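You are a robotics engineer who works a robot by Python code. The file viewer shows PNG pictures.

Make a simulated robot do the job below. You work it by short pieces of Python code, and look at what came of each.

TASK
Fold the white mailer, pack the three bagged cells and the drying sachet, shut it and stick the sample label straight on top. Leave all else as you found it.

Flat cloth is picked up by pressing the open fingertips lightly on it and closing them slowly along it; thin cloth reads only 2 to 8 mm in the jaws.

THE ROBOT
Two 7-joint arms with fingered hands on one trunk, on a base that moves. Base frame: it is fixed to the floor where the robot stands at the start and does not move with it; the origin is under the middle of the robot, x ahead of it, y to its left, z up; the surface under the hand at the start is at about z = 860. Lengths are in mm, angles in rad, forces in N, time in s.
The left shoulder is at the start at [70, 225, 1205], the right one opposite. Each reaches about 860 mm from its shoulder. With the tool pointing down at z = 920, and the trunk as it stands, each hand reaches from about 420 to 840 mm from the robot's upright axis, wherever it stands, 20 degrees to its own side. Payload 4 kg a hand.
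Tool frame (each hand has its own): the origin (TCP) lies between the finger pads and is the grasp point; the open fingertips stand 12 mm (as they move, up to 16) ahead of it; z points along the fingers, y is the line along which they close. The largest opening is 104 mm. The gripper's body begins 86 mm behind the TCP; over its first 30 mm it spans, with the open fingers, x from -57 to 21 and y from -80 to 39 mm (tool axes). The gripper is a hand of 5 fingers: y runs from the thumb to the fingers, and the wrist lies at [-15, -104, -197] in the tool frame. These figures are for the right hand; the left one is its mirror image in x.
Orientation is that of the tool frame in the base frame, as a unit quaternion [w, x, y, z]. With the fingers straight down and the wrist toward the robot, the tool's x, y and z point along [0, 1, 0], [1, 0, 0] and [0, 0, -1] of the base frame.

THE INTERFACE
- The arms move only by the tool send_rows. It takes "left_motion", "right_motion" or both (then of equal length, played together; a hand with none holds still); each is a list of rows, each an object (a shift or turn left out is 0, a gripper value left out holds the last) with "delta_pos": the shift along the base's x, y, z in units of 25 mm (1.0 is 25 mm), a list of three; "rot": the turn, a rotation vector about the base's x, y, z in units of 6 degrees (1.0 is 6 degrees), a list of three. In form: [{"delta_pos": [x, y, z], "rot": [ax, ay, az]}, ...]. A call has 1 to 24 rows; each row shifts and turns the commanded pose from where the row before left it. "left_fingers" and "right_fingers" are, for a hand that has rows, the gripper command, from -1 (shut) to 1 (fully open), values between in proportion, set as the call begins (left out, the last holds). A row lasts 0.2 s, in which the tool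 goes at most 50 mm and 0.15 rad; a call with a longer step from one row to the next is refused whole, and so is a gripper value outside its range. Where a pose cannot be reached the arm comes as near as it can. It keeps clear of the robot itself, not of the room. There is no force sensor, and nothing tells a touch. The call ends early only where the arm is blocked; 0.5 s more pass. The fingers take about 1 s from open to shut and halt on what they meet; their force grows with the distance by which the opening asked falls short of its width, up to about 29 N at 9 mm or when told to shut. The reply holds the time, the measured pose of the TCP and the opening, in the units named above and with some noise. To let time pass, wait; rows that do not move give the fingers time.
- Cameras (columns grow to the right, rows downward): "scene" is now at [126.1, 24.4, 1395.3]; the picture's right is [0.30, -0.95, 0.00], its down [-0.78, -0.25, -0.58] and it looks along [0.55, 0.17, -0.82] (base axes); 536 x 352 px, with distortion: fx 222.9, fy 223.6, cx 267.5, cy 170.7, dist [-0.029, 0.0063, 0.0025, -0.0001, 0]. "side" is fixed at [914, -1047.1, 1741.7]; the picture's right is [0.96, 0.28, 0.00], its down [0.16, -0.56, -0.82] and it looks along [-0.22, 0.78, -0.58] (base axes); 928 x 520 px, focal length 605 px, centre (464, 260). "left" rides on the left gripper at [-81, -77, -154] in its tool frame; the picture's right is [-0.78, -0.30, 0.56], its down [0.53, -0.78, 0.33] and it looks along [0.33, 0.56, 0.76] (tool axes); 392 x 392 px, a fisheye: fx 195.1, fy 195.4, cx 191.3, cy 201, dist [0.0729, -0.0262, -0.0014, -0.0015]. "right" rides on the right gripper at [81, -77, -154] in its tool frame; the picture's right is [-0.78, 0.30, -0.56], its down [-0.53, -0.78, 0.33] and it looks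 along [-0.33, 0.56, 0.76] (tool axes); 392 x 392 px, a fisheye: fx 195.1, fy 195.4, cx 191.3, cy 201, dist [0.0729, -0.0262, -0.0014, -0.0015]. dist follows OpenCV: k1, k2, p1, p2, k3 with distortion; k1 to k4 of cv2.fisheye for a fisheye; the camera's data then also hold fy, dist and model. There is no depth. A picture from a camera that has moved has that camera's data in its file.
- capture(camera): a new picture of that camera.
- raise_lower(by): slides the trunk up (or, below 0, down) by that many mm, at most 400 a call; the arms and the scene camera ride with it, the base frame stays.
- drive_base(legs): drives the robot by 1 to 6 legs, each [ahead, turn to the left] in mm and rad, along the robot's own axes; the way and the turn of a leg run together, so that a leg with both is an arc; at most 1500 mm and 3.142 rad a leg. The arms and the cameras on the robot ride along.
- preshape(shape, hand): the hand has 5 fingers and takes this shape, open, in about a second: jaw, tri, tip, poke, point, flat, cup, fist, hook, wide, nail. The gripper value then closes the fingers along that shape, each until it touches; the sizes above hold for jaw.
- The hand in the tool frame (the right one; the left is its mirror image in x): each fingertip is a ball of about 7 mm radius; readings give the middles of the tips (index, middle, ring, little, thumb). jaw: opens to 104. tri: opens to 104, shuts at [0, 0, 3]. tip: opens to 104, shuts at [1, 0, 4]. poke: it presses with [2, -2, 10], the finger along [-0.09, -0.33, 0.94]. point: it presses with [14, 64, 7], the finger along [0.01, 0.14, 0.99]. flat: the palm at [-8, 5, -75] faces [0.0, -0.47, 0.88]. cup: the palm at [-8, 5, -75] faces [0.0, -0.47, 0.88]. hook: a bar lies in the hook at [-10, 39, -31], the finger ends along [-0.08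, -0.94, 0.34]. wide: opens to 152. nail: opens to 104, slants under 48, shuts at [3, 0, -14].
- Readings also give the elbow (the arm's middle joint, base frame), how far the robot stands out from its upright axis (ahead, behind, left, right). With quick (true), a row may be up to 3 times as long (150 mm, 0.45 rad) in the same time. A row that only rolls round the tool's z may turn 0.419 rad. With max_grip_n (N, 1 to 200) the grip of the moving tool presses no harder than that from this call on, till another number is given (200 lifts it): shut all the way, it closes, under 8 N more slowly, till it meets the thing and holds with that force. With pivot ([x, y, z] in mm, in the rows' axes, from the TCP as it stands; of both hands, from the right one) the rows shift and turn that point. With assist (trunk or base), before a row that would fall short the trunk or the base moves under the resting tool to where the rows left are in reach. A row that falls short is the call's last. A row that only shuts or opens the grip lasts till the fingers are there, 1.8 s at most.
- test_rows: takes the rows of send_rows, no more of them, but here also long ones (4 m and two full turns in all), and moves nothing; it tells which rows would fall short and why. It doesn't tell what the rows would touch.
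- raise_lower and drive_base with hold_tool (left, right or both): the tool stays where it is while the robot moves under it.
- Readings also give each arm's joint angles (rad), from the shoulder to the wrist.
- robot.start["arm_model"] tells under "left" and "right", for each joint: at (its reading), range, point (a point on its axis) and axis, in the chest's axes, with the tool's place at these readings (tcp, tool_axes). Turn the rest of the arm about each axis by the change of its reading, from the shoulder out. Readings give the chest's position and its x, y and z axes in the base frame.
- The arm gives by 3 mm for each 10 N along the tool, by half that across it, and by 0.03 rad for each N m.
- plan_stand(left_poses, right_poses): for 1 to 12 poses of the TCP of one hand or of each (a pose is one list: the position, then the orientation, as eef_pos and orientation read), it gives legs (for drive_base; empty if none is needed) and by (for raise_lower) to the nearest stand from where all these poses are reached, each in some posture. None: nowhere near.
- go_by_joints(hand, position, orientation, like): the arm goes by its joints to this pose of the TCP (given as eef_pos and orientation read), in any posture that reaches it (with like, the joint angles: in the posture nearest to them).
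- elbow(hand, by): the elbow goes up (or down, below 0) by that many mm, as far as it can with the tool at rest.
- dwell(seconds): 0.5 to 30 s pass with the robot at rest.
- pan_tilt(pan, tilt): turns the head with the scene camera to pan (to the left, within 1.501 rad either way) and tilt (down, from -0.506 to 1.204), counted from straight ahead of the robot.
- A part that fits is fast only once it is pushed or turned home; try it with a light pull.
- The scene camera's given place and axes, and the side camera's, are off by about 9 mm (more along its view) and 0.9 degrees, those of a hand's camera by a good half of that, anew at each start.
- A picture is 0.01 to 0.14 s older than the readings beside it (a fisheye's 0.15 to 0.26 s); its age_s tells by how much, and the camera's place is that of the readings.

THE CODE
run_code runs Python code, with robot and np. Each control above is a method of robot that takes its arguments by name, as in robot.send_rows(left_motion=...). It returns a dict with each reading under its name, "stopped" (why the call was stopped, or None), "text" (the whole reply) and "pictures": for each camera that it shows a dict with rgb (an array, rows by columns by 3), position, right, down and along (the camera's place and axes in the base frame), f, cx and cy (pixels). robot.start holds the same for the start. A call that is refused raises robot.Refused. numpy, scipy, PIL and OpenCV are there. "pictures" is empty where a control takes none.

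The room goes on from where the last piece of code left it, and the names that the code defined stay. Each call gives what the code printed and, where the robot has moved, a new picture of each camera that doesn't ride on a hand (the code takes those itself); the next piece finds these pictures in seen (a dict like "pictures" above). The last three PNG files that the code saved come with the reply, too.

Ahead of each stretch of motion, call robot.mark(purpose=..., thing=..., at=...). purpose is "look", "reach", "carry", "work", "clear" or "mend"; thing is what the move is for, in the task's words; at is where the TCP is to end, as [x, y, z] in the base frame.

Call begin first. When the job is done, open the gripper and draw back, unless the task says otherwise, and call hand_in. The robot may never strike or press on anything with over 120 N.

Request:
begin()

```text
The code runs in /workdir/runs/start0.
time: 0.0
left_eef_pos: [400.2, 425.1, 1155.5]
left_orientation: [0.0, 0.708, 0.706, 0.001]
left_finger_gap: 103.7
left_shape: jaw
left_fingertips: [[-6.0, 58.5, 2.8], [10.9, 58.3, 3.9], [27.4, 59.7, 0.3], [43.3, 57.1, -18.7], [0.9, -59.6, 2.1]]
left_joint angles: [0.068, 1.354, 0.639, 2.131, 1.443, -1.709, 0.426]
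left_elbow: [90.9, 550.1, 1144.4]
right_eef_pos: [507.0, 29.2, 1078.5]
right_orientation: [0.0, 0.707, 0.707, 0.0]
right_finger_gap: 103.7
right_shape: jaw
right_fingertips: [[6.1, 58.1, 3.6], [-10.7, 59.2, 4.6], [-27.6, 58.6, 0.4], [-43.0, 56.9, -19.4], [-0.1, -59.5, 1.8]]
right_joint angles: [1.499, 0.237, -1.274, 1.855, -2.229, 1.822, -1.717]
right_elbow: [396.1, -282.6, 1186.7]
trunk travel left (down, up): [-700.0, 240.0]
robot x, y, heading: [-0.6, 1.3, 0.001]
stands out: [584.0, 270.0, 620.0, 346.0]
chest position: [0.3, 0.9, 1204.6]
chest axes: [[1.0, 0.0, -0.0002], [0.0, 1.0, -0.0002], [0.0002, 0.0002, 1.0]]
head pan, tilt: [0.307, 0.958]
at 0 s; pictures: scene, side
```

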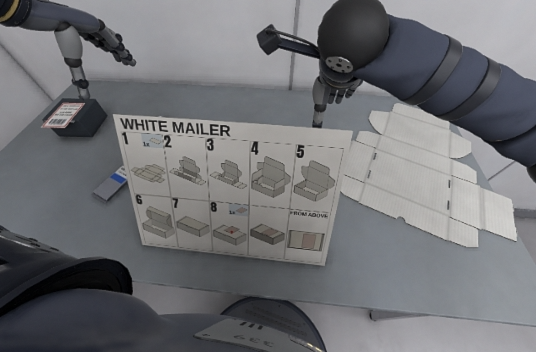

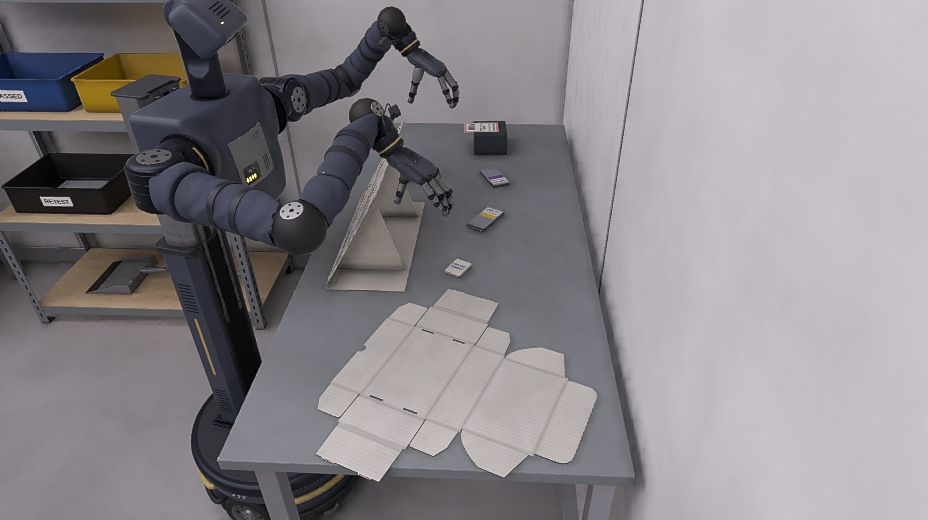

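```python
import cv2, json
from PIL import Image
print(robot.start.keys())
print(json.dumps(robot.start['arm_model'], default=str))
P={}
for c in ['scene','side','left','right']:
    r=robot.capture(camera=c)
    P[c]=r['pictures'][c]
    print(c,{k:v for k,v in P[c].items() if k!='rgb'}, P[c]['rgb'].shape)
def crop(img,box,s,name):
    x0,y0,x1,y1=box
    im=Image.fromarray(img[y0:y1,x0:x1]).resize((int((x1-x0)*s),int((y1-y0)*s)),Image.LANCZOS)
    im.save(name)
crop(P['scene']['rgb'],(105,105,360,275),5,'card.png')
Image.fromarray(np.hstack([P['left']['rgb'],P['right']['rgb']])).resize((1568,784),Image.LANCZOS).save('hands.png')
crop(P['side']['rgb'],(300,270,620,500),4,'blank.png')
```

```text
dict_keys(['stopped', 'text', 'time', 'left_eef_pos', 'left_orientation', 'left_finger_gap', 'left_shape', 'left_fingertips', 'left_joint angles', 'left_elbow', 'right_eef_pos', 'right_orientation', 'right_finger_gap', 'right_shape', 'right_fingertips', 'right_joint angles', 'right_elbow', 'trunk travel left (down, up)', 'robot x, y, heading', 'stands out', 'chest position', 'chest axes', 'head pan, tilt', 'pictures', 'arm_model'])
{"left": {"at": [0.06842, 1.35368, 0.63897, 2.1307, 1.44321, -1.7092, 0.42586], "range": [[-1.15192, 2.96706], [-0.40143, 2.56563], [-2.56563, 2.56563], [0.03491, 2.51327], [-2.86234, 2.86234], [-2.00713, 2.00713], [-3.00197, 3.00197]], "point": [[69.8, 154.8, 0.1], [69.8, 224.8, 0.1], [71.3, 321.4, -21.1], [89.9, 549.6, -58.0], [161.4, 526.9, 9.9], [295.7, 440.5, 147.5], [328.8, 440.4, 103.6]], "axis": [[0.0, -1.0, -0.0002], [0.9976, 0.0, 0.0686], [-0.0148, -0.9766, 0.2148], [0.6488, -0.1728, -0.7411], [-0.6369, 0.4098, -0.653], [-0.3307, -0.9103, -0.2488], [-0.602, 0.0005, 0.7985]], "slides": [false, false, false, false, false, false, false], "tcp":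 [400.1, 425.4, -49.7], "tool_axes": [[0.0009, 1.0, 0.0001], [1.0, -0.0009, 0.0002], [0.0002, 0.0001, -1.0]]}, "right": {"at": [1.50011, 0.23736, -1.27479, 1.85494, -2.22896, 1.82177, -1.71723], "range": [[-1.15192, 2.96706], [-0.40143, 2.56563], [-2.56563, 2.56563], [0.03491, 2.51327], [-2.86234, 2.86234], [-2.00713, 2.00713], [-3.00197, 3.00197]], "point": [[69.8, -155.2, 0.0], [69.8, -225.2, 0.0], [165.8, -248.5, -6.8], [394.6, -284.3, -17.1], [411.0, -188.5, 11.3], [403.3, 13.5, 71.0], [436.4, 13.5, 27.1]], "axis": [[0.0, -1.0, -0.0002], [-0.0705, 0.0002, -0.9975], [0.9695, -0.2352, -0.0685], [-0.0011, -0.2837, 0.9589], [-0.0367, 0.9583, 0.2835], [-0.79, 0.1459, -0.5955], [0.602, 0.0001, -0.7985]], "slides": [false, false, false, false, false, false, false], "tcp": [507.7, 28.5, -126.2], "tool_axes": [[0.0, 1.0, 0.0001], [1.0, 0.0, 0.0002], [0.0002, 0.0001, -1.0]]}}
scene {'position': array([ 126.1,   24.4, 1395.3]), 'right': array([ 3.03e-01, -9.53e-01,  1.00e-04]), 'down': array([-0.7794, -0.2479, -0.5754]), 'along': array([ 0.5484,  0.1743, -0.8179]), 'f': 222.9, 'cx': 267.5, 'cy': 170.7, 'fy': 223.6, 'dist': array([-0.029 ,  0.0063,  0.0025, -0.0001,  0.    ]), 'model': 'radial', 'age_s': 0.104} (352, 536, 3)
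side {'position': array([  914. , -1047.1,  1741.7]), 'right': array([0.9615, 0.275 , 0.    ]), 'down': array([ 0.1592, -0.5567, -0.8153]), 'along': array([-0.2242,  0.7839, -0.579 ]), 'f': 605.1, 'cx': 464.0, 'cy': 260.0, 'age_s': 0.118} (520, 928, 3)
left {'position': array([ 323.7,  345.7, 1308. ]), 'right': array([-0.2959, -0.7766, -0.5561]), 'down': array([-0.7769,  0.5344, -0.3329]), 'along': array([ 0.5558,  0.3335, -0.7615]), 'f': 195.1, 'cx': 191.3, 'cy': 201.0, 'fy': 195.4, 'dist': array([ 0.0729, -0.0262, -0.0014, -0.0015]), 'model': 'fisheye', 'age_s': 0.209} (392, 392, 3)
right {'position': array([ 430.3,  110.3, 1232.4]), 'right': array([ 0.2966, -0.7761,  0.5565]), 'down': array([-0.7766, -0.5352, -0.3324]), 'along': array([ 0.5558, -0.3336, -0.7614]), 'f': 195.1, 'cx': 191.3, 'cy': 201.0, 'fy': 195.4, 'dist': array([ 0.0729, -0.0262, -0.0014, -0.0015]), 'model': 'fisheye', 'age_s': 0.24} (392, 392, 3)
at 0 s; pictures: card.png, hands.png, blank.png
```

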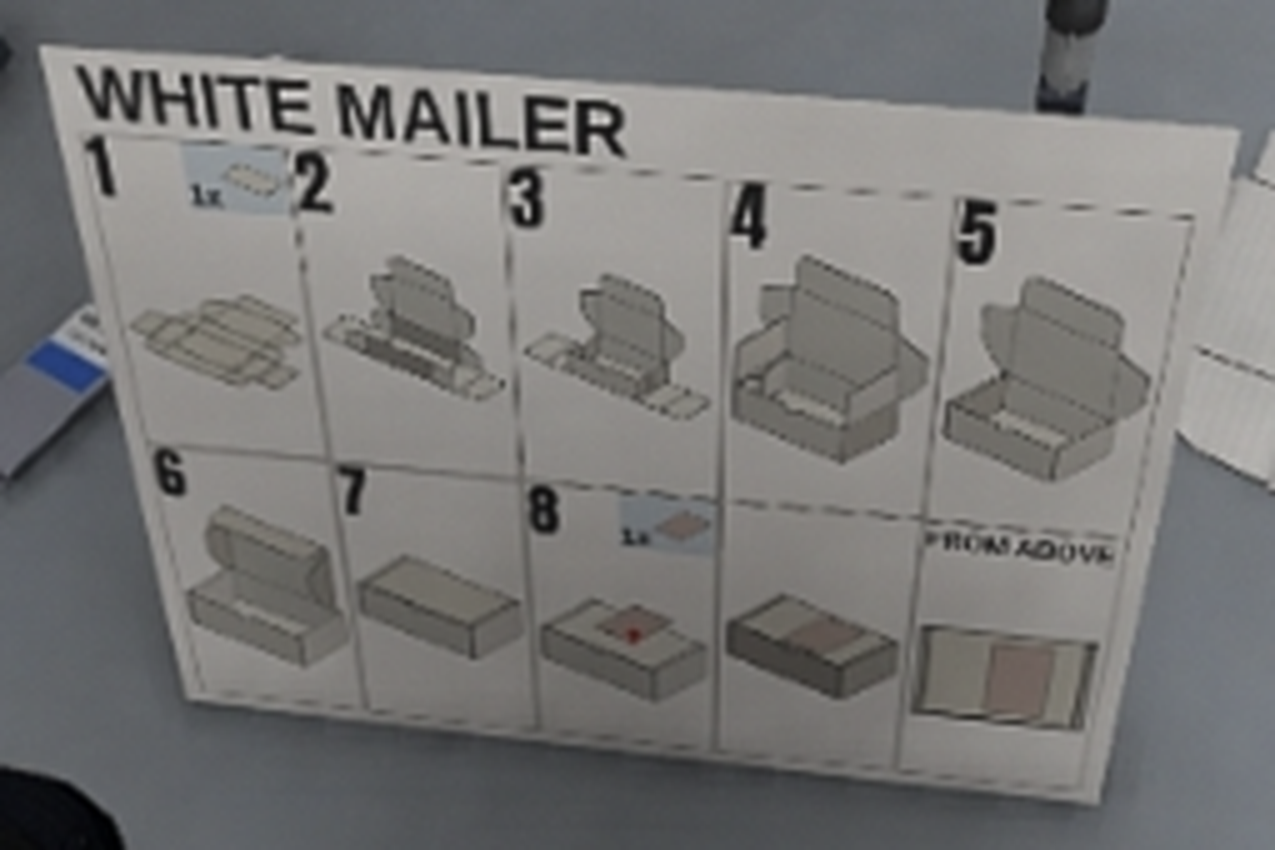

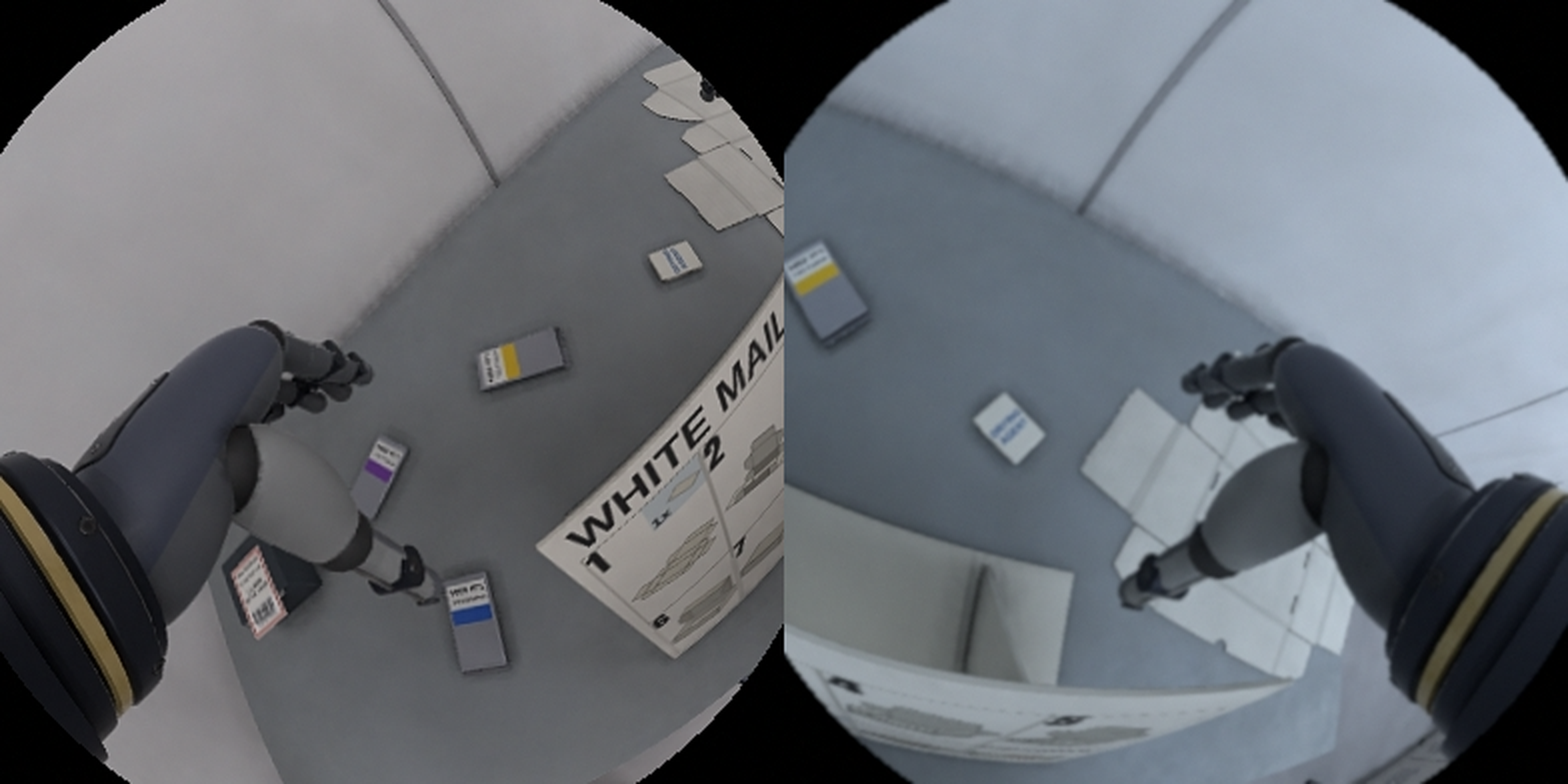

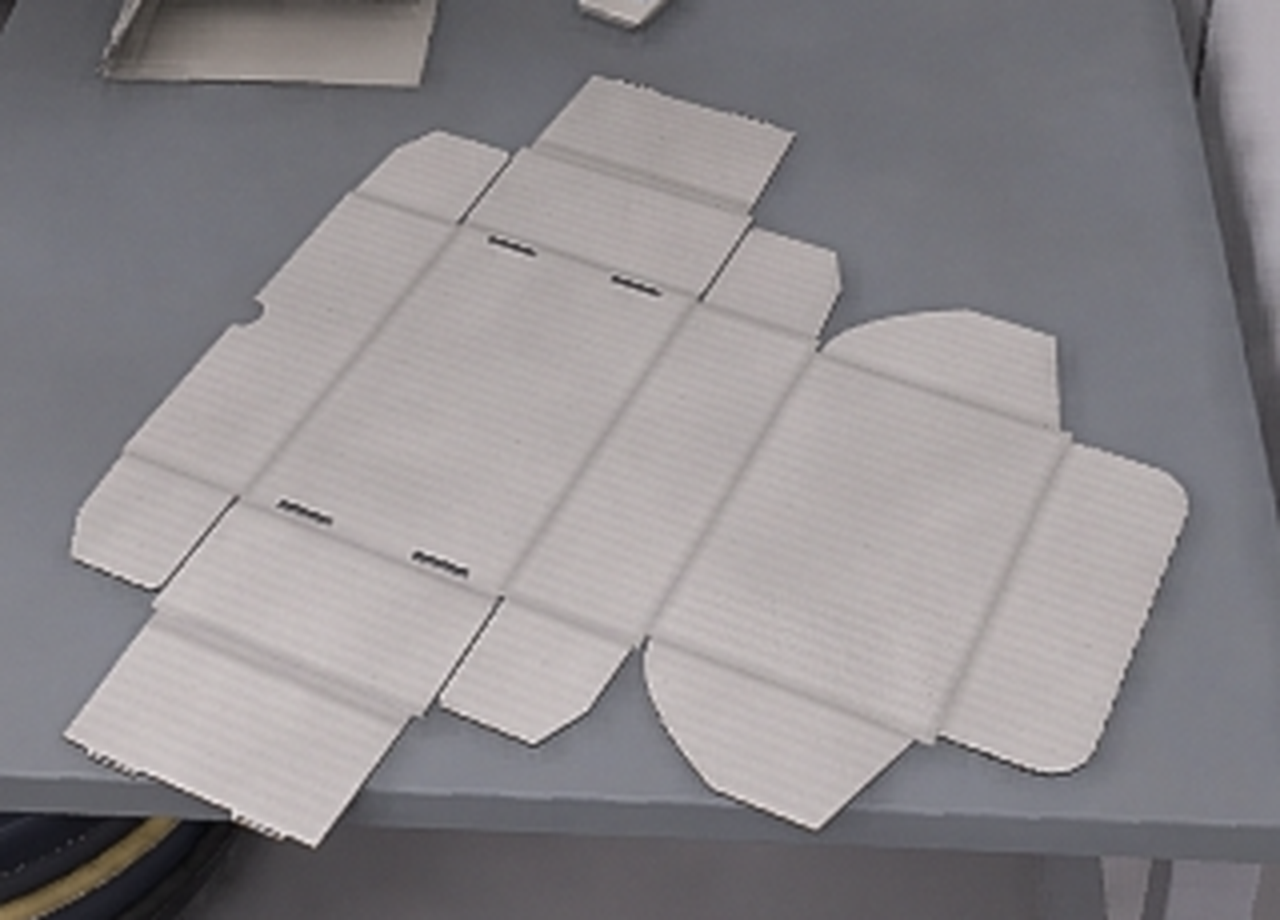

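```python
from scipy.spatial.transform import Rotation as Rot
def proj(p,X):
    X=np.asarray(X,float); d=X-np.asarray(p['position'])
    x=d@np.asarray(p['right']); y=d@np.asarray(p['down']); z=d@np.asarray(p['along'])
    fx=p['f']; fy=p.get('fy',fx); m=p.get('model')
    if m=='fisheye':
        r=np.hypot(x,y); th=np.arctan2(r,z); k=p['dist']
        td=th*(1+k[0]*th**2+k[1]*th**4+k[2]*th**6+k[3]*th**8)
        s=td/np.maximum(r,1e-9); u=x*s; v=y*s
        bad=th>1.45
        u=np.where(bad,1e3,u)
    else:
        zz=np.where(z>1,z,np.nan); u=x/zz; v=y/zz
        if m=='radial':
            k1,k2,p1,p2,k3=p['dist']; r2=u*u+v*v; c=1+k1*r2+k2*r2**2+k3*r2**3
            u,v=u*c+2*p1*u*v+p2*(r2+2*u*u), v*c+p1*(r2+2*v*v)+2*p2*u*v
    return np.stack([u*fx+p['cx'],v*fy+p['cy']],-1)
def ray(p,uv):
    fx=p['f']; fy=p.get('fy',fx); m=p.get('model')
    K=np.array([[fx,0,p['cx']],[0,fy,p['cy']],[0,0,1.]])
    a=np.array(uv,float).reshape(1,1,2)
    if m=='fisheye':
        u=(uv[0]-p['cx'])/fx; v=(uv[1]-p['cy'])/fy; td=np.hypot(u,v); k=p['dist']; th=td
        for _ in range(30):
            f=th*(1+k[0]*th**2+k[1]*th**4+k[2]*th**6+k[3]*th**8)-td
            df=1+3*k[0]*th**2+5*k[1]*th**4+7*k[2]*th**6+9*k[3]*th**8
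            th-=f/df
        s=np.sin(th)/max(td,1e-9); l=np.array([u*s,v*s,np.cos(th)])
    else:
        n=cv2.undistortPoints(a,K,np.array(p['dist']) if m=='radial' else None).ravel(); l=np.array([n[0],n[1],1])
    d=l[0]*np.asarray(p['right'])+l[1]*np.asarray(p['down'])+l[2]*np.asarray(p['along'])
    return d/np.linalg.norm(d)
def hit(p,uv,z=860):
    d=ray(p,uv); o=np.asarray(p['position']); return o+d*(z-o[2])/d[2]
def tri(obs):
    A=np.zeros((3,3)); b=np.zeros(3)
    for p,uv in obs:
        d=ray(p,uv); M=np.eye(3)-np.outer(d,d); A+=M; b+=M@np.asarray(p['position'])
    X=np.linalg.solve(A,b)
    return X,[float(np.linalg.norm(np.cross(ray(p,uv),X-p['position']))) for p,uv in obs]
def ortho(p,xr,yr,z=860,s=1.5,grid=50,name=None):
    # picture: up = +x, left = +y
    xs=np.arange(xr[1],xr[0],-1/s); ys=np.arange(yr[1],yr[0],-1/s)
    Y,X=np.meshgrid(ys,xs); W=np.stack([X,Y,np.full_like(X,z)],-1)
    uv=np.nan_to_num(proj(p,W),nan=-1e3).astype(np.float32)
    im=cv2.remap(p['rgb'],uv[...,0],uv[...,1],cv2.INTER_CUBIC).copy()
    if grid:
        for x in range(int(np.ceil(xr[0]/grid))*grid,int(xr[1])+1,grid):
            r=int((xr[1]-x)*s); cv2.line(im,(0,r),(12,r),(255,0,0),1); cv2.putText(im,str(x),(14,r+4),0,0.4,(255,255,0),1)
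            for y in range(int(np.ceil(yr[0]/grid))*grid,int(yr[1])+1,grid):
                c=int((yr[1]-y)*s); cv2.drawMarker(im,(c,r),(255,0,0),cv2.MARKER_CROSS,5,1)
        for y in range(int(np.ceil(yr[0]/grid))*grid,int(yr[1])+1,grid):
            c=int((yr[1]-y)*s); cv2.putText(im,str(y),(c-14,12),0,0.4,(255,255,0),1)
    if name: Image.fromarray(im).save(name)
    return im
ortho(P['side'],(200,950),(-650,750),s=1.1,name='o1.png')
ortho(P['scene'],(200,950),(-650,750),s=1.1,name='o2.png')
ortho(P['left'],(200,950),(-650,750),s=1.1,name='o3.png');
```

```text
at 0 s; pictures: o1.png, o2.png, o3.png
```

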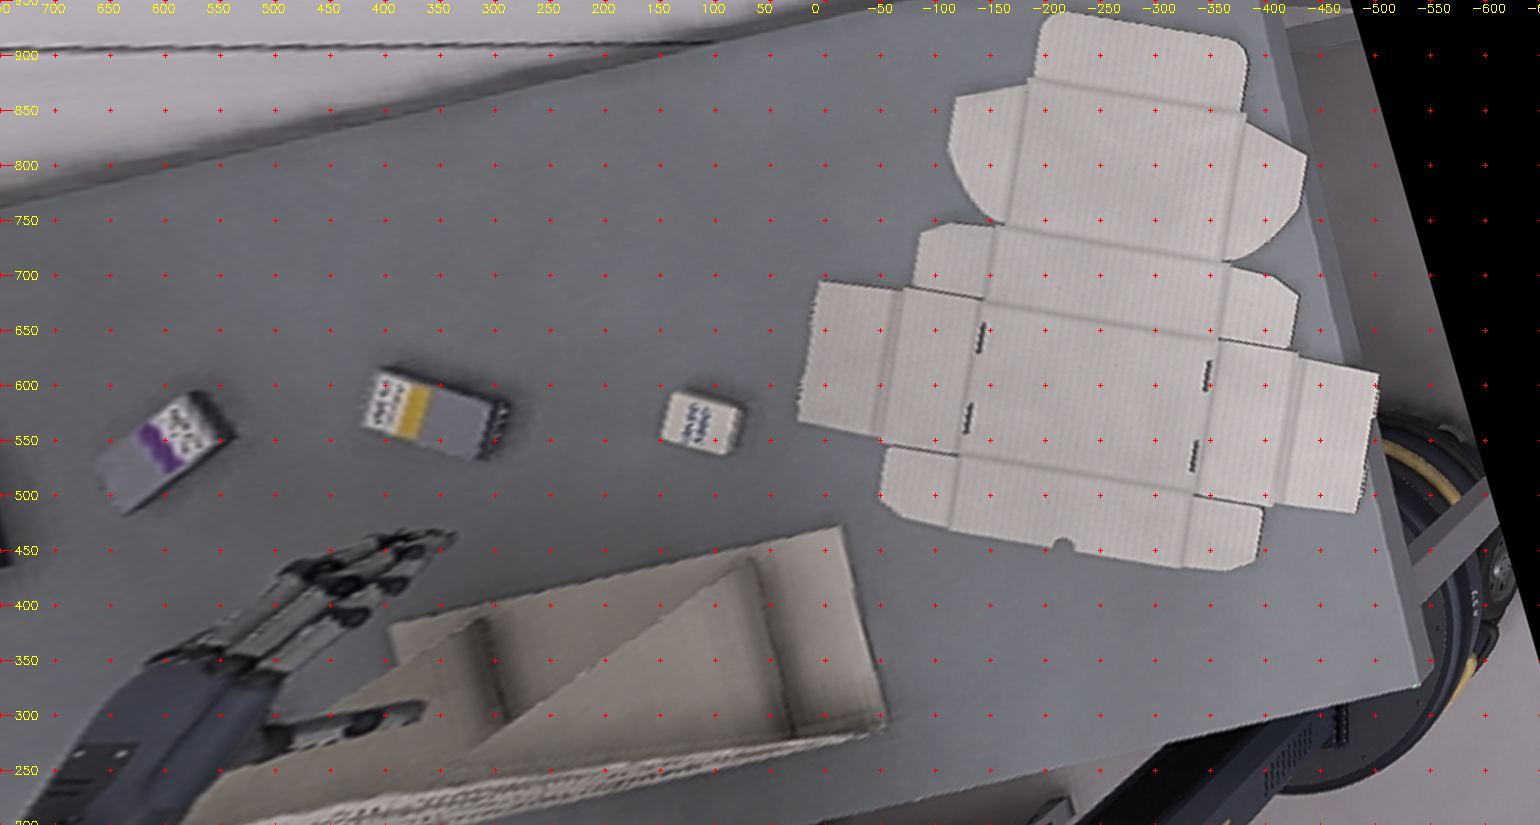

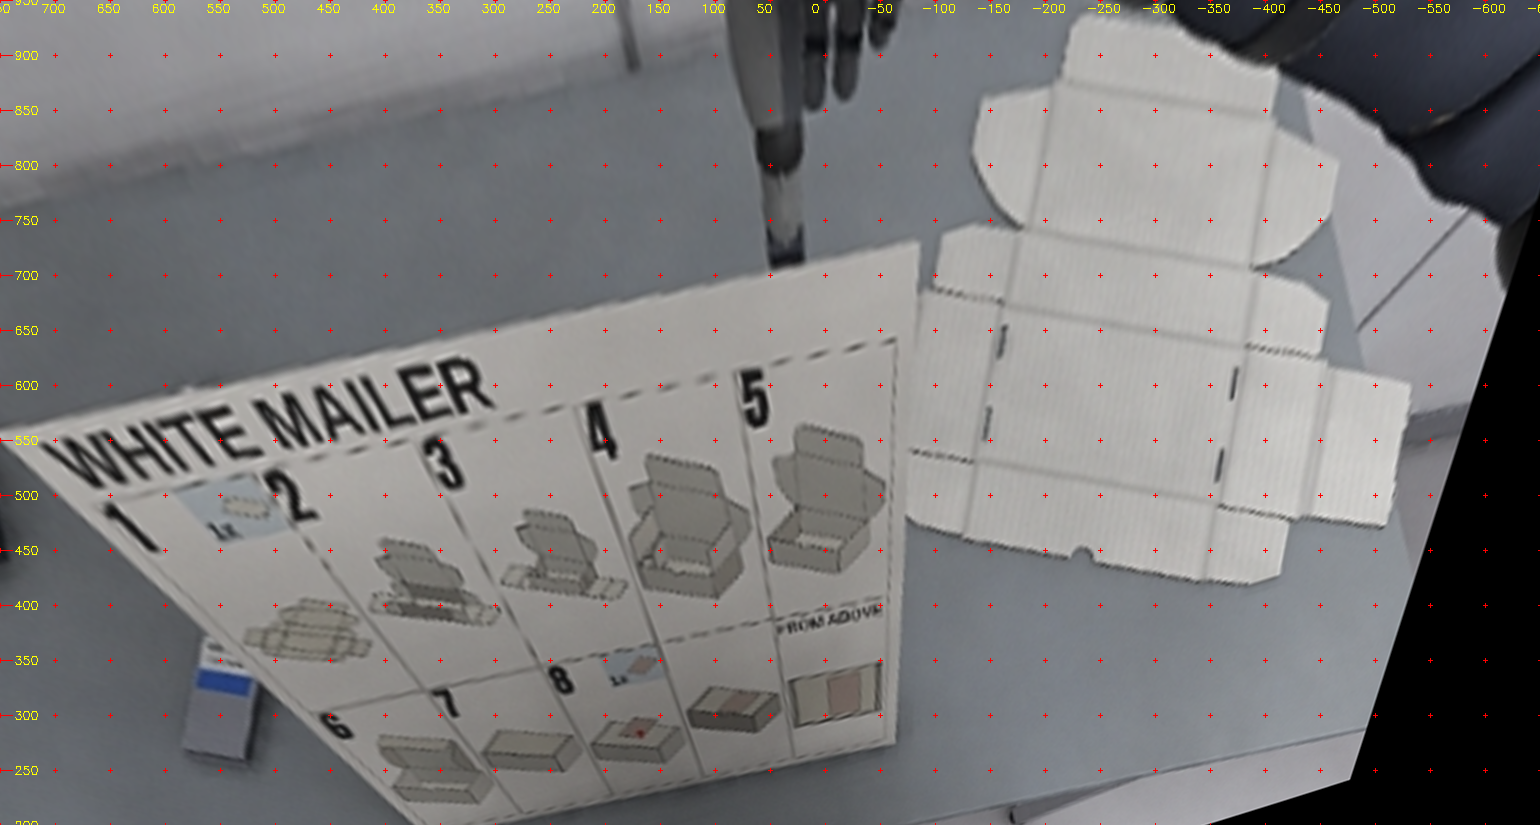

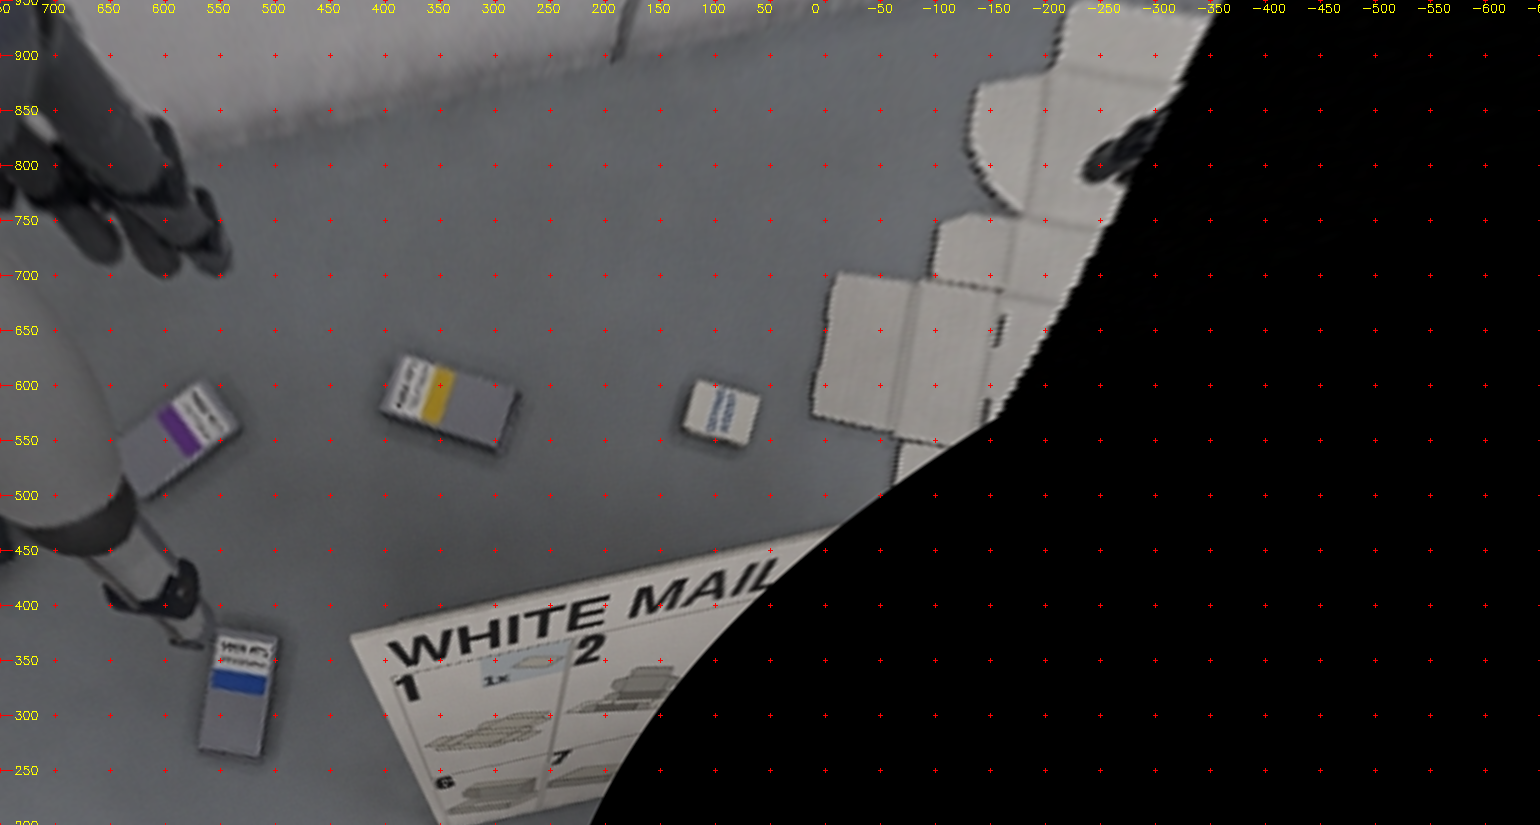

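```python
def cap(c,n=4):
    ps=[robot.capture(camera=c)['pictures'][c] for _ in range(n)]
    p=dict(ps[-1]); p['rgb']=np.mean([q['rgb'].astype(float) for q in ps],0).round().astype(np.uint8)
    for k in ['position','right','down','along']: p[k]=np.mean([q[k] for q in ps],0)
    return p
P0={c:cap(c,6) for c in ['scene','side','left','right']}
def zoom(p,box,s,name,step=10,pts=None,gain=1.0,segs=None):
    img=p['rgb'] if isinstance(p,dict) else p
    x0,y0,x1,y1=box
    M=np.array([[s,0,-x0*s],[0,s,-y0*s]],float)
    im=cv2.warpAffine(img,M,(int((x1-x0)*s),int((y1-y0)*s)),flags=cv2.INTER_CUBIC)
    im=np.clip(im.astype(float)*gain,0,255).astype(np.uint8).copy()
    if step:
        for x in range((x0//step+1)*step,x1,step):
            cv2.line(im,(int((x-x0)*s),0),(int((x-x0)*s),6),(255,255,0),1); cv2.putText(im,str(x),(int((x-x0)*s)-12,18),0,0.38,(255,255,0),1)
        for y in range((y0//step+1)*step,y1,step):
            cv2.line(im,(0,int((y-y0)*s)),(6,int((y-y0)*s)),(255,255,0),1); cv2.putText(im,str(y),(8,int((y-y0)*s)+4),0,0.38,(255,255,0),1)
    if pts is not None:
        for q in np.asarray(pts).reshape(-1,2):
            if np.all(np.isfinite(q)): cv2.circle(im,(int(round((q[0]-x0)*s)),int(round((q[1]-y0)*s))),3,(255,0,0),1)
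    if segs is not None:
        for q in segs:
            q=np.asarray(q)
            if np.all(np.isfinite(q)) and np.abs(q).max()<5000: cv2.polylines(im,[np.round((q-[x0,y0])*s*16).astype(np.int32)],False,(255,0,0),1,cv2.LINE_AA,4)
    if name: Image.fromarray(im).save(name)
    return im
zoom(P0['side'],(305,280,605,490),5,'a.png')
zoom(P0['scene'],(325,90,525,260),6,'b.png')
zoom(P0['right'],(130,170,310,380),5,'c.png');
```

```text
at 0 s; pictures: a.png, b.png, c.png
```

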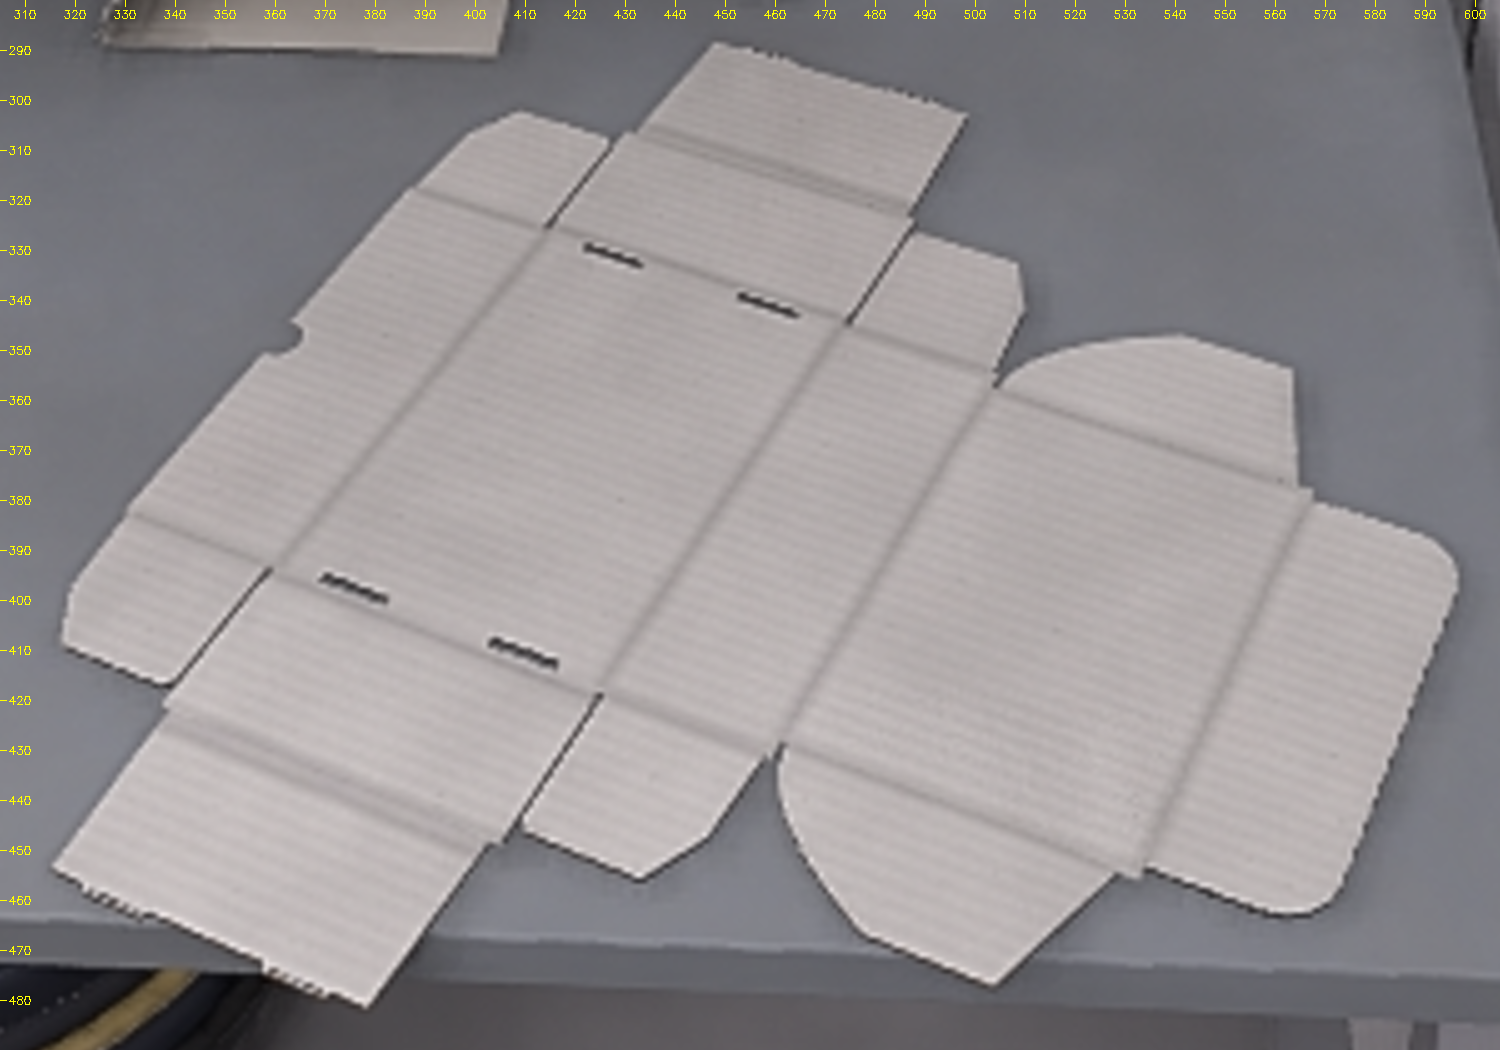

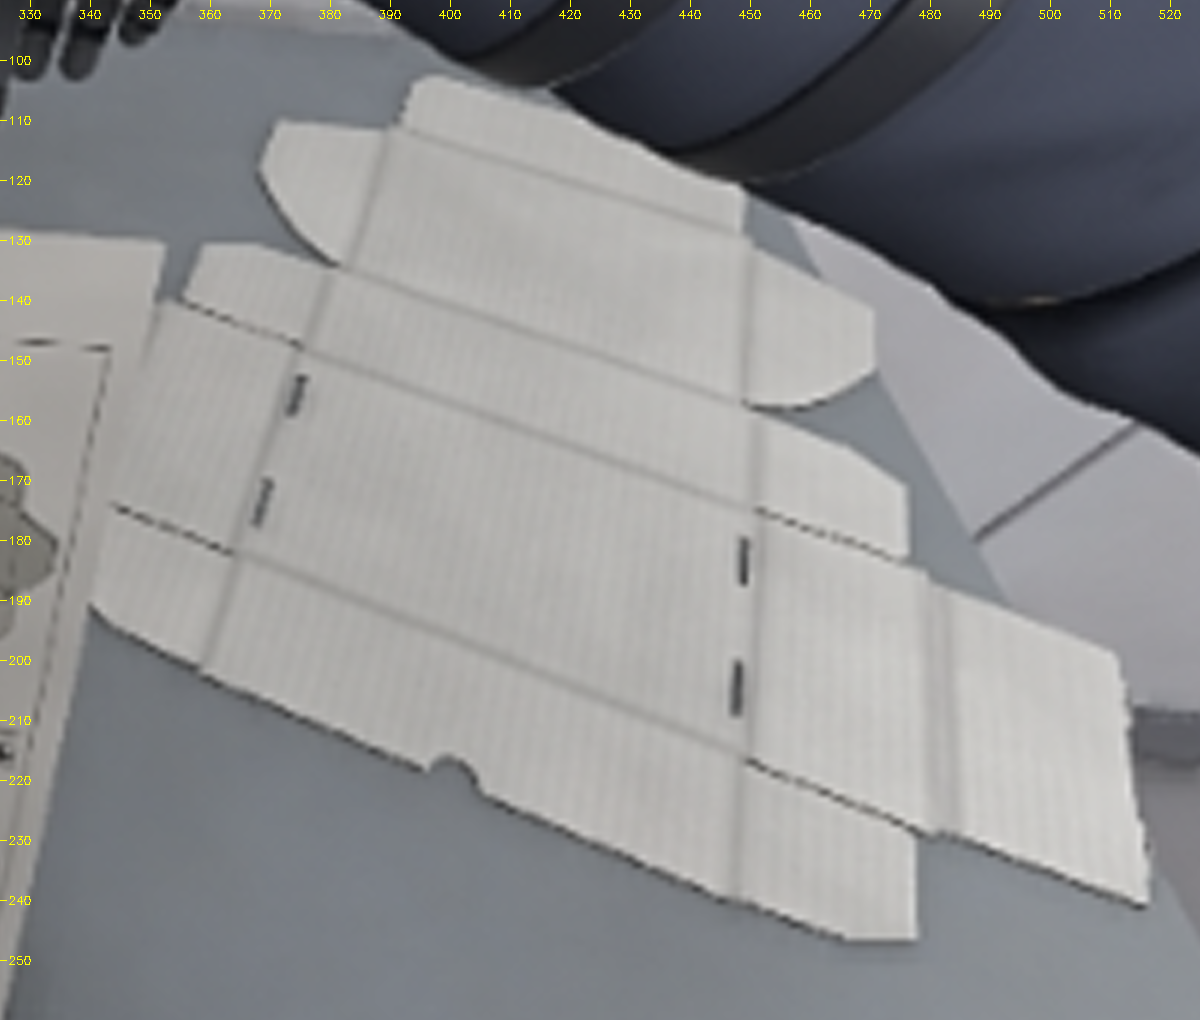

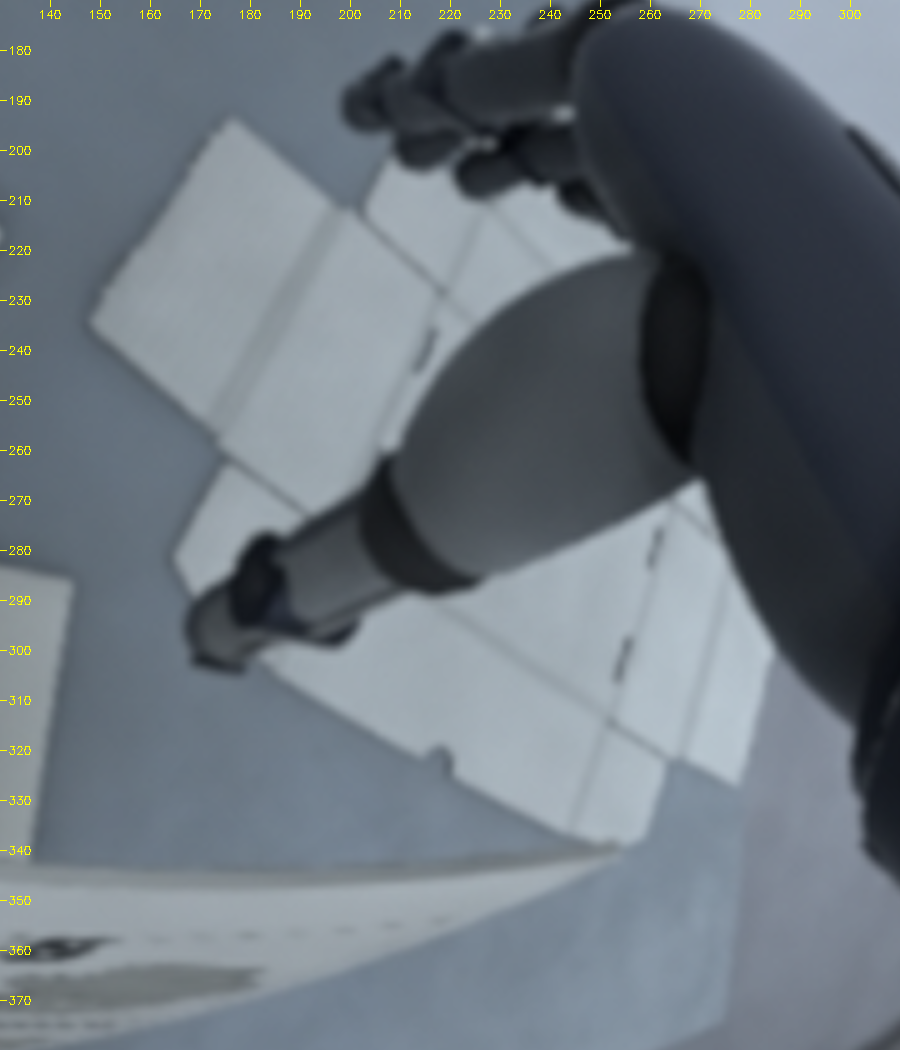

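```python
from scipy.optimize import least_squares
def zz(d,o,s): return {k:(o[0]+v[0]/s,o[1]+v[1]/s) for k,v in d.items()}
F={}
F['side']=zz(dict(FL=(548,228),BL=(848,324),FR=(270,569),BR=(600,694),sLF=(613,255),sLB=(768,305),sRF=(354,588),sRB=(523,653),iLF=(715,42),iLB=(968,115),iRF=(52,866),iRB=(368,1008),eFR1=(62,643),eFR0=(168,687),eBR0=(522,828),eBR1=(641,880),eBR2=(709,836),notch=(303,333),dR1=(994,987),dR0=(868,935),dL1=(1292,368),dL0=(1183,335),hL=(997,386),hR=(781,744),tL=(1312,490),tR=(1140,878),eFL1=(520,111)),(305,280),5)
F['scene']=zz(dict(FL=(235,553),BL=(302,345),FR=(748,762),BR=(757,510),sLF=(262,502),sLB=(296,395),sRF=(737,688),sRB=(744,561),iRF=(1148,906),iRB=(1117,654),eFR1=(917,940),eBR1=(907,487),eBR0=(909,560),eBR2=(848,445),notch=(455,757),dR1=(874,310),dR0=(876,372),dL1=(277,121),dL0=(259,172),hL=(338,266),hR=(747,405),tL=(400,127),tR=(750,238)),(325,90),6)
F['right']=zz(dict(FL=(308,513),BL=(443,293),FR=(612,723),BR=(672,500),sLB=(425,350),sRF=(623,661),sRB=(655,548),iLF=(89,322),iLB=(233,117),iRF=(738,785),notch=(441,745),eFL1=(173,558)),(130,170),5)
def adj(p,d):
    # d: position shift (camera axes), rotation vector (camera axes)
    A=np.stack([p['right'],p['down'],p['along']],1); U,_,Vt=np.linalg.svd(A); A=U@Vt
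    q=dict(p); q['position']=np.asarray(p['position'])+A@d[:3]; B=A@Rot.from_rotvec(d[3:6]).as_matrix()
    q['right'],q['down'],q['along']=B[:,0],B[:,1],B[:,2]; return q
names=[k for k in F['side'] if sum(k in F[c] for c in F)>1]
cams=list(F)
X0=np.array([hit(P0['side'],F['side'][k]) for k in names])
sig={'side':(7,0.011),'scene':(7,0.011),'right':(4,0.006),'left':(4,0.006)}
flat=['FL','BL','FR','BR','sLF','sLB','sRF','sRB']
def res(x):
    r=[]; X=x[19:].reshape(-1,3)
    for i,c in enumerate(cams):
        d=x[6*i:6*i+6]; q=adj(P0[c],d); r+=list(d[:3]/sig[c][0])+list(d[3:]/sig[c][1])
        for j,k in enumerate(names):
            if k in F[c]: r+=list((proj(q,X[j])-F[c][k])/0.4)
    for j,k in enumerate(names):
        if k in flat: r.append((X[j,2]-x[18])/0.3)
    r.append((x[18]-862)/4)
    return np.array(r)
s=least_squares(res,np.r_[np.zeros(18),862,X0.ravel()])
print(s.x[:18].reshape(3,6).round(3),s.x[18],np.sqrt(np.mean(s.fun**2)))
for k,X in zip(names,s.x[19:].reshape(-1,3)): print(k,X.round(1))
CAL={c:s.x[6*i:6*i+6] for i,c in enumerate(cams)}; CAL['left']=np.zeros(6)
zoom(P0['side'],(300,90,640,300),4,'a.png',step=20)
zoom(P0['side'],(0,0,928,520),1.7,'b.png',step=50);
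```

```text
[[ 1.8330e+00  7.0540e+00 -1.6050e+00  5.0000e-03 -5.0000e-03  1.1000e-02]
 [ 1.6500e-01  1.8180e+00  1.4602e+01  8.0000e-03 -9.0000e-03 -8.0000e-03]
 [ 1.2170e+00  3.1300e-01 -6.0200e+00 -2.0000e-03 -7.0000e-03  7.0000e-03]] 862.6587771494626 1.0016859618501615
FL [ 532.5 -119.1  862.2]
BL [ 673.  -148.7  862.7]
FR [ 494.3 -338.6  862.8]
BR [ 636.4 -361.5  862.6]
sLF [ 564.5 -133.   862.7]
sLB [ 637.6 -146.9  862.8]
sRF [ 529.7 -338.6  862.8]
sRB [ 602.4 -351.1  862.7]
iLF [563.7  16.3 866.6]
iLB [690.3  -5.2 865.7]
iRF [ 477.6 -484.1  862.9]
iRB [ 604.4 -507.1  862.3]
eFR1 [ 433.9 -392.2  862.6]
eBR0 [ 629.1 -426.   862.9]
eBR1 [ 676.1 -434.9  862.1]
eBR2 [ 693.6 -411.3  862.6]
notch [ 455.9 -217.4  866.8]
dR1 [ 802.6 -443.7  861.4]
dR0 [ 756.5 -435.6  861.2]
dL1 [ 856.  -125.5  861.9]
dL0 [ 809.  -117.4  860.9]
hL [ 741.3 -164.9  860.2]
hR [ 706.5 -366.2  862.2]
tL [ 873.2 -194.8  864.5]
tR [ 841.5 -387.4  860.5]
eFL1 [492.  -55.6 866.4]
at 0 s; pictures: a.png, b.png
```

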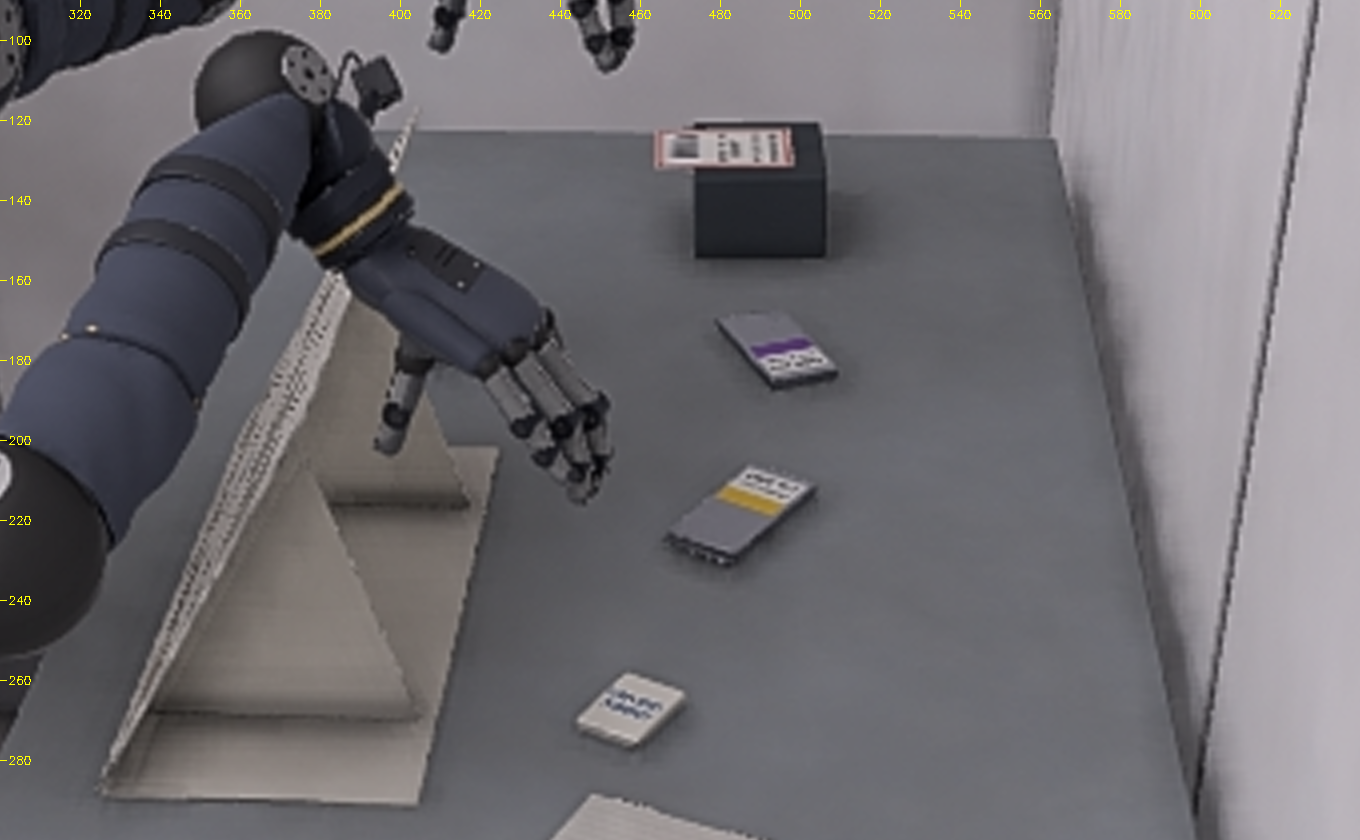

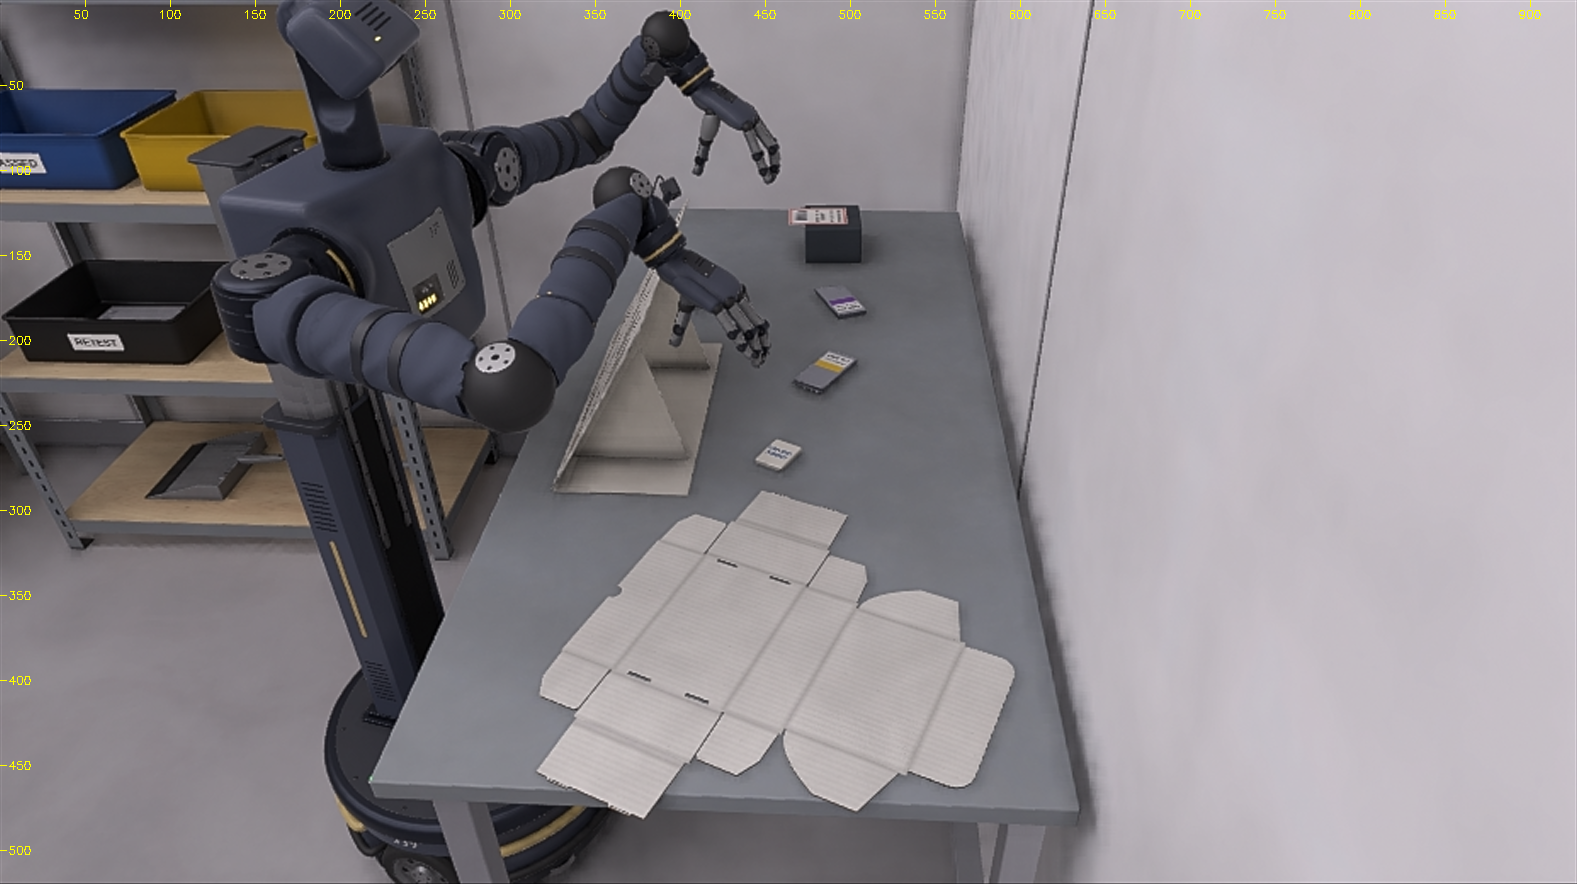

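```python
np.set_printoptions(suppress=True,precision=3,linewidth=160)
C0={c:adj(P0[c],CAL[c]) for c in P0}
S=C0['side']
for n,uv in dict(frontright=(371/1.7,780/1.7),backright=(1078/1.7,806/1.7),backleft=(563.8,124.7),frontmid=(500/1.7,500/1.7),stand_fr=(326,288.5),stand_br=(404.5,291),stand_bl=(424.5,202)).items(): print(n,hit(S,uv).round(1))
# stand top corners
print(tri([(C0['scene'],(352.5,130.5)),(C0['right'],(130+625/5,170+848/5))]))
print(tri([(C0['scene'],(105+40/5,105+45/5)),(C0['left'],(537/2,547/2)),(S,(404.5,116.5))]))
print('leg', hit(S,(436/1.7,800/1.7),830),hit(S,(485/1.7,802/1.7),830))
print('label', tri([(S,(463.5,131.5)),(C0['left'],(257/2,639/2))]))
ortho(S,(100,1100),(-650,1000),s=0.9,grid=100,name='a.png')
zoom(P0['scene'],(30,80,150,210),8,'b.png')
zoom(P0['left'],(100,200,270,345),7,'c.png');
```

```text
frontright [ 318.6 -537.1  860. ]
backright [1010.7 -379.1  860. ]
backleft [ 685.  1075.1  860. ]
frontmid [218.6 -89.2 860. ]
stand_fr [281.5 -50.2 860. ]
stand_br [465.3 -11.1 860. ]
stand_bl [373.9 401.5 860. ]
(array([ 425.35 ,  -23.21 , 1130.749]), [3.47690456807155, 3.4769045680716566])
(array([ 339.622,  380.73 , 1126.797]), [2.080218981453092, 2.5872084616730344, 0.7030487229265835])
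leg [ 377.708 -523.051  830.   ] [ 427.851 -511.791  830.   ]
label (array([378.445, 832.217, 910.735]), [11.077858459499664, 11.077858459499552])
at 0 s; pictures: a.png, b.png, c.png
```

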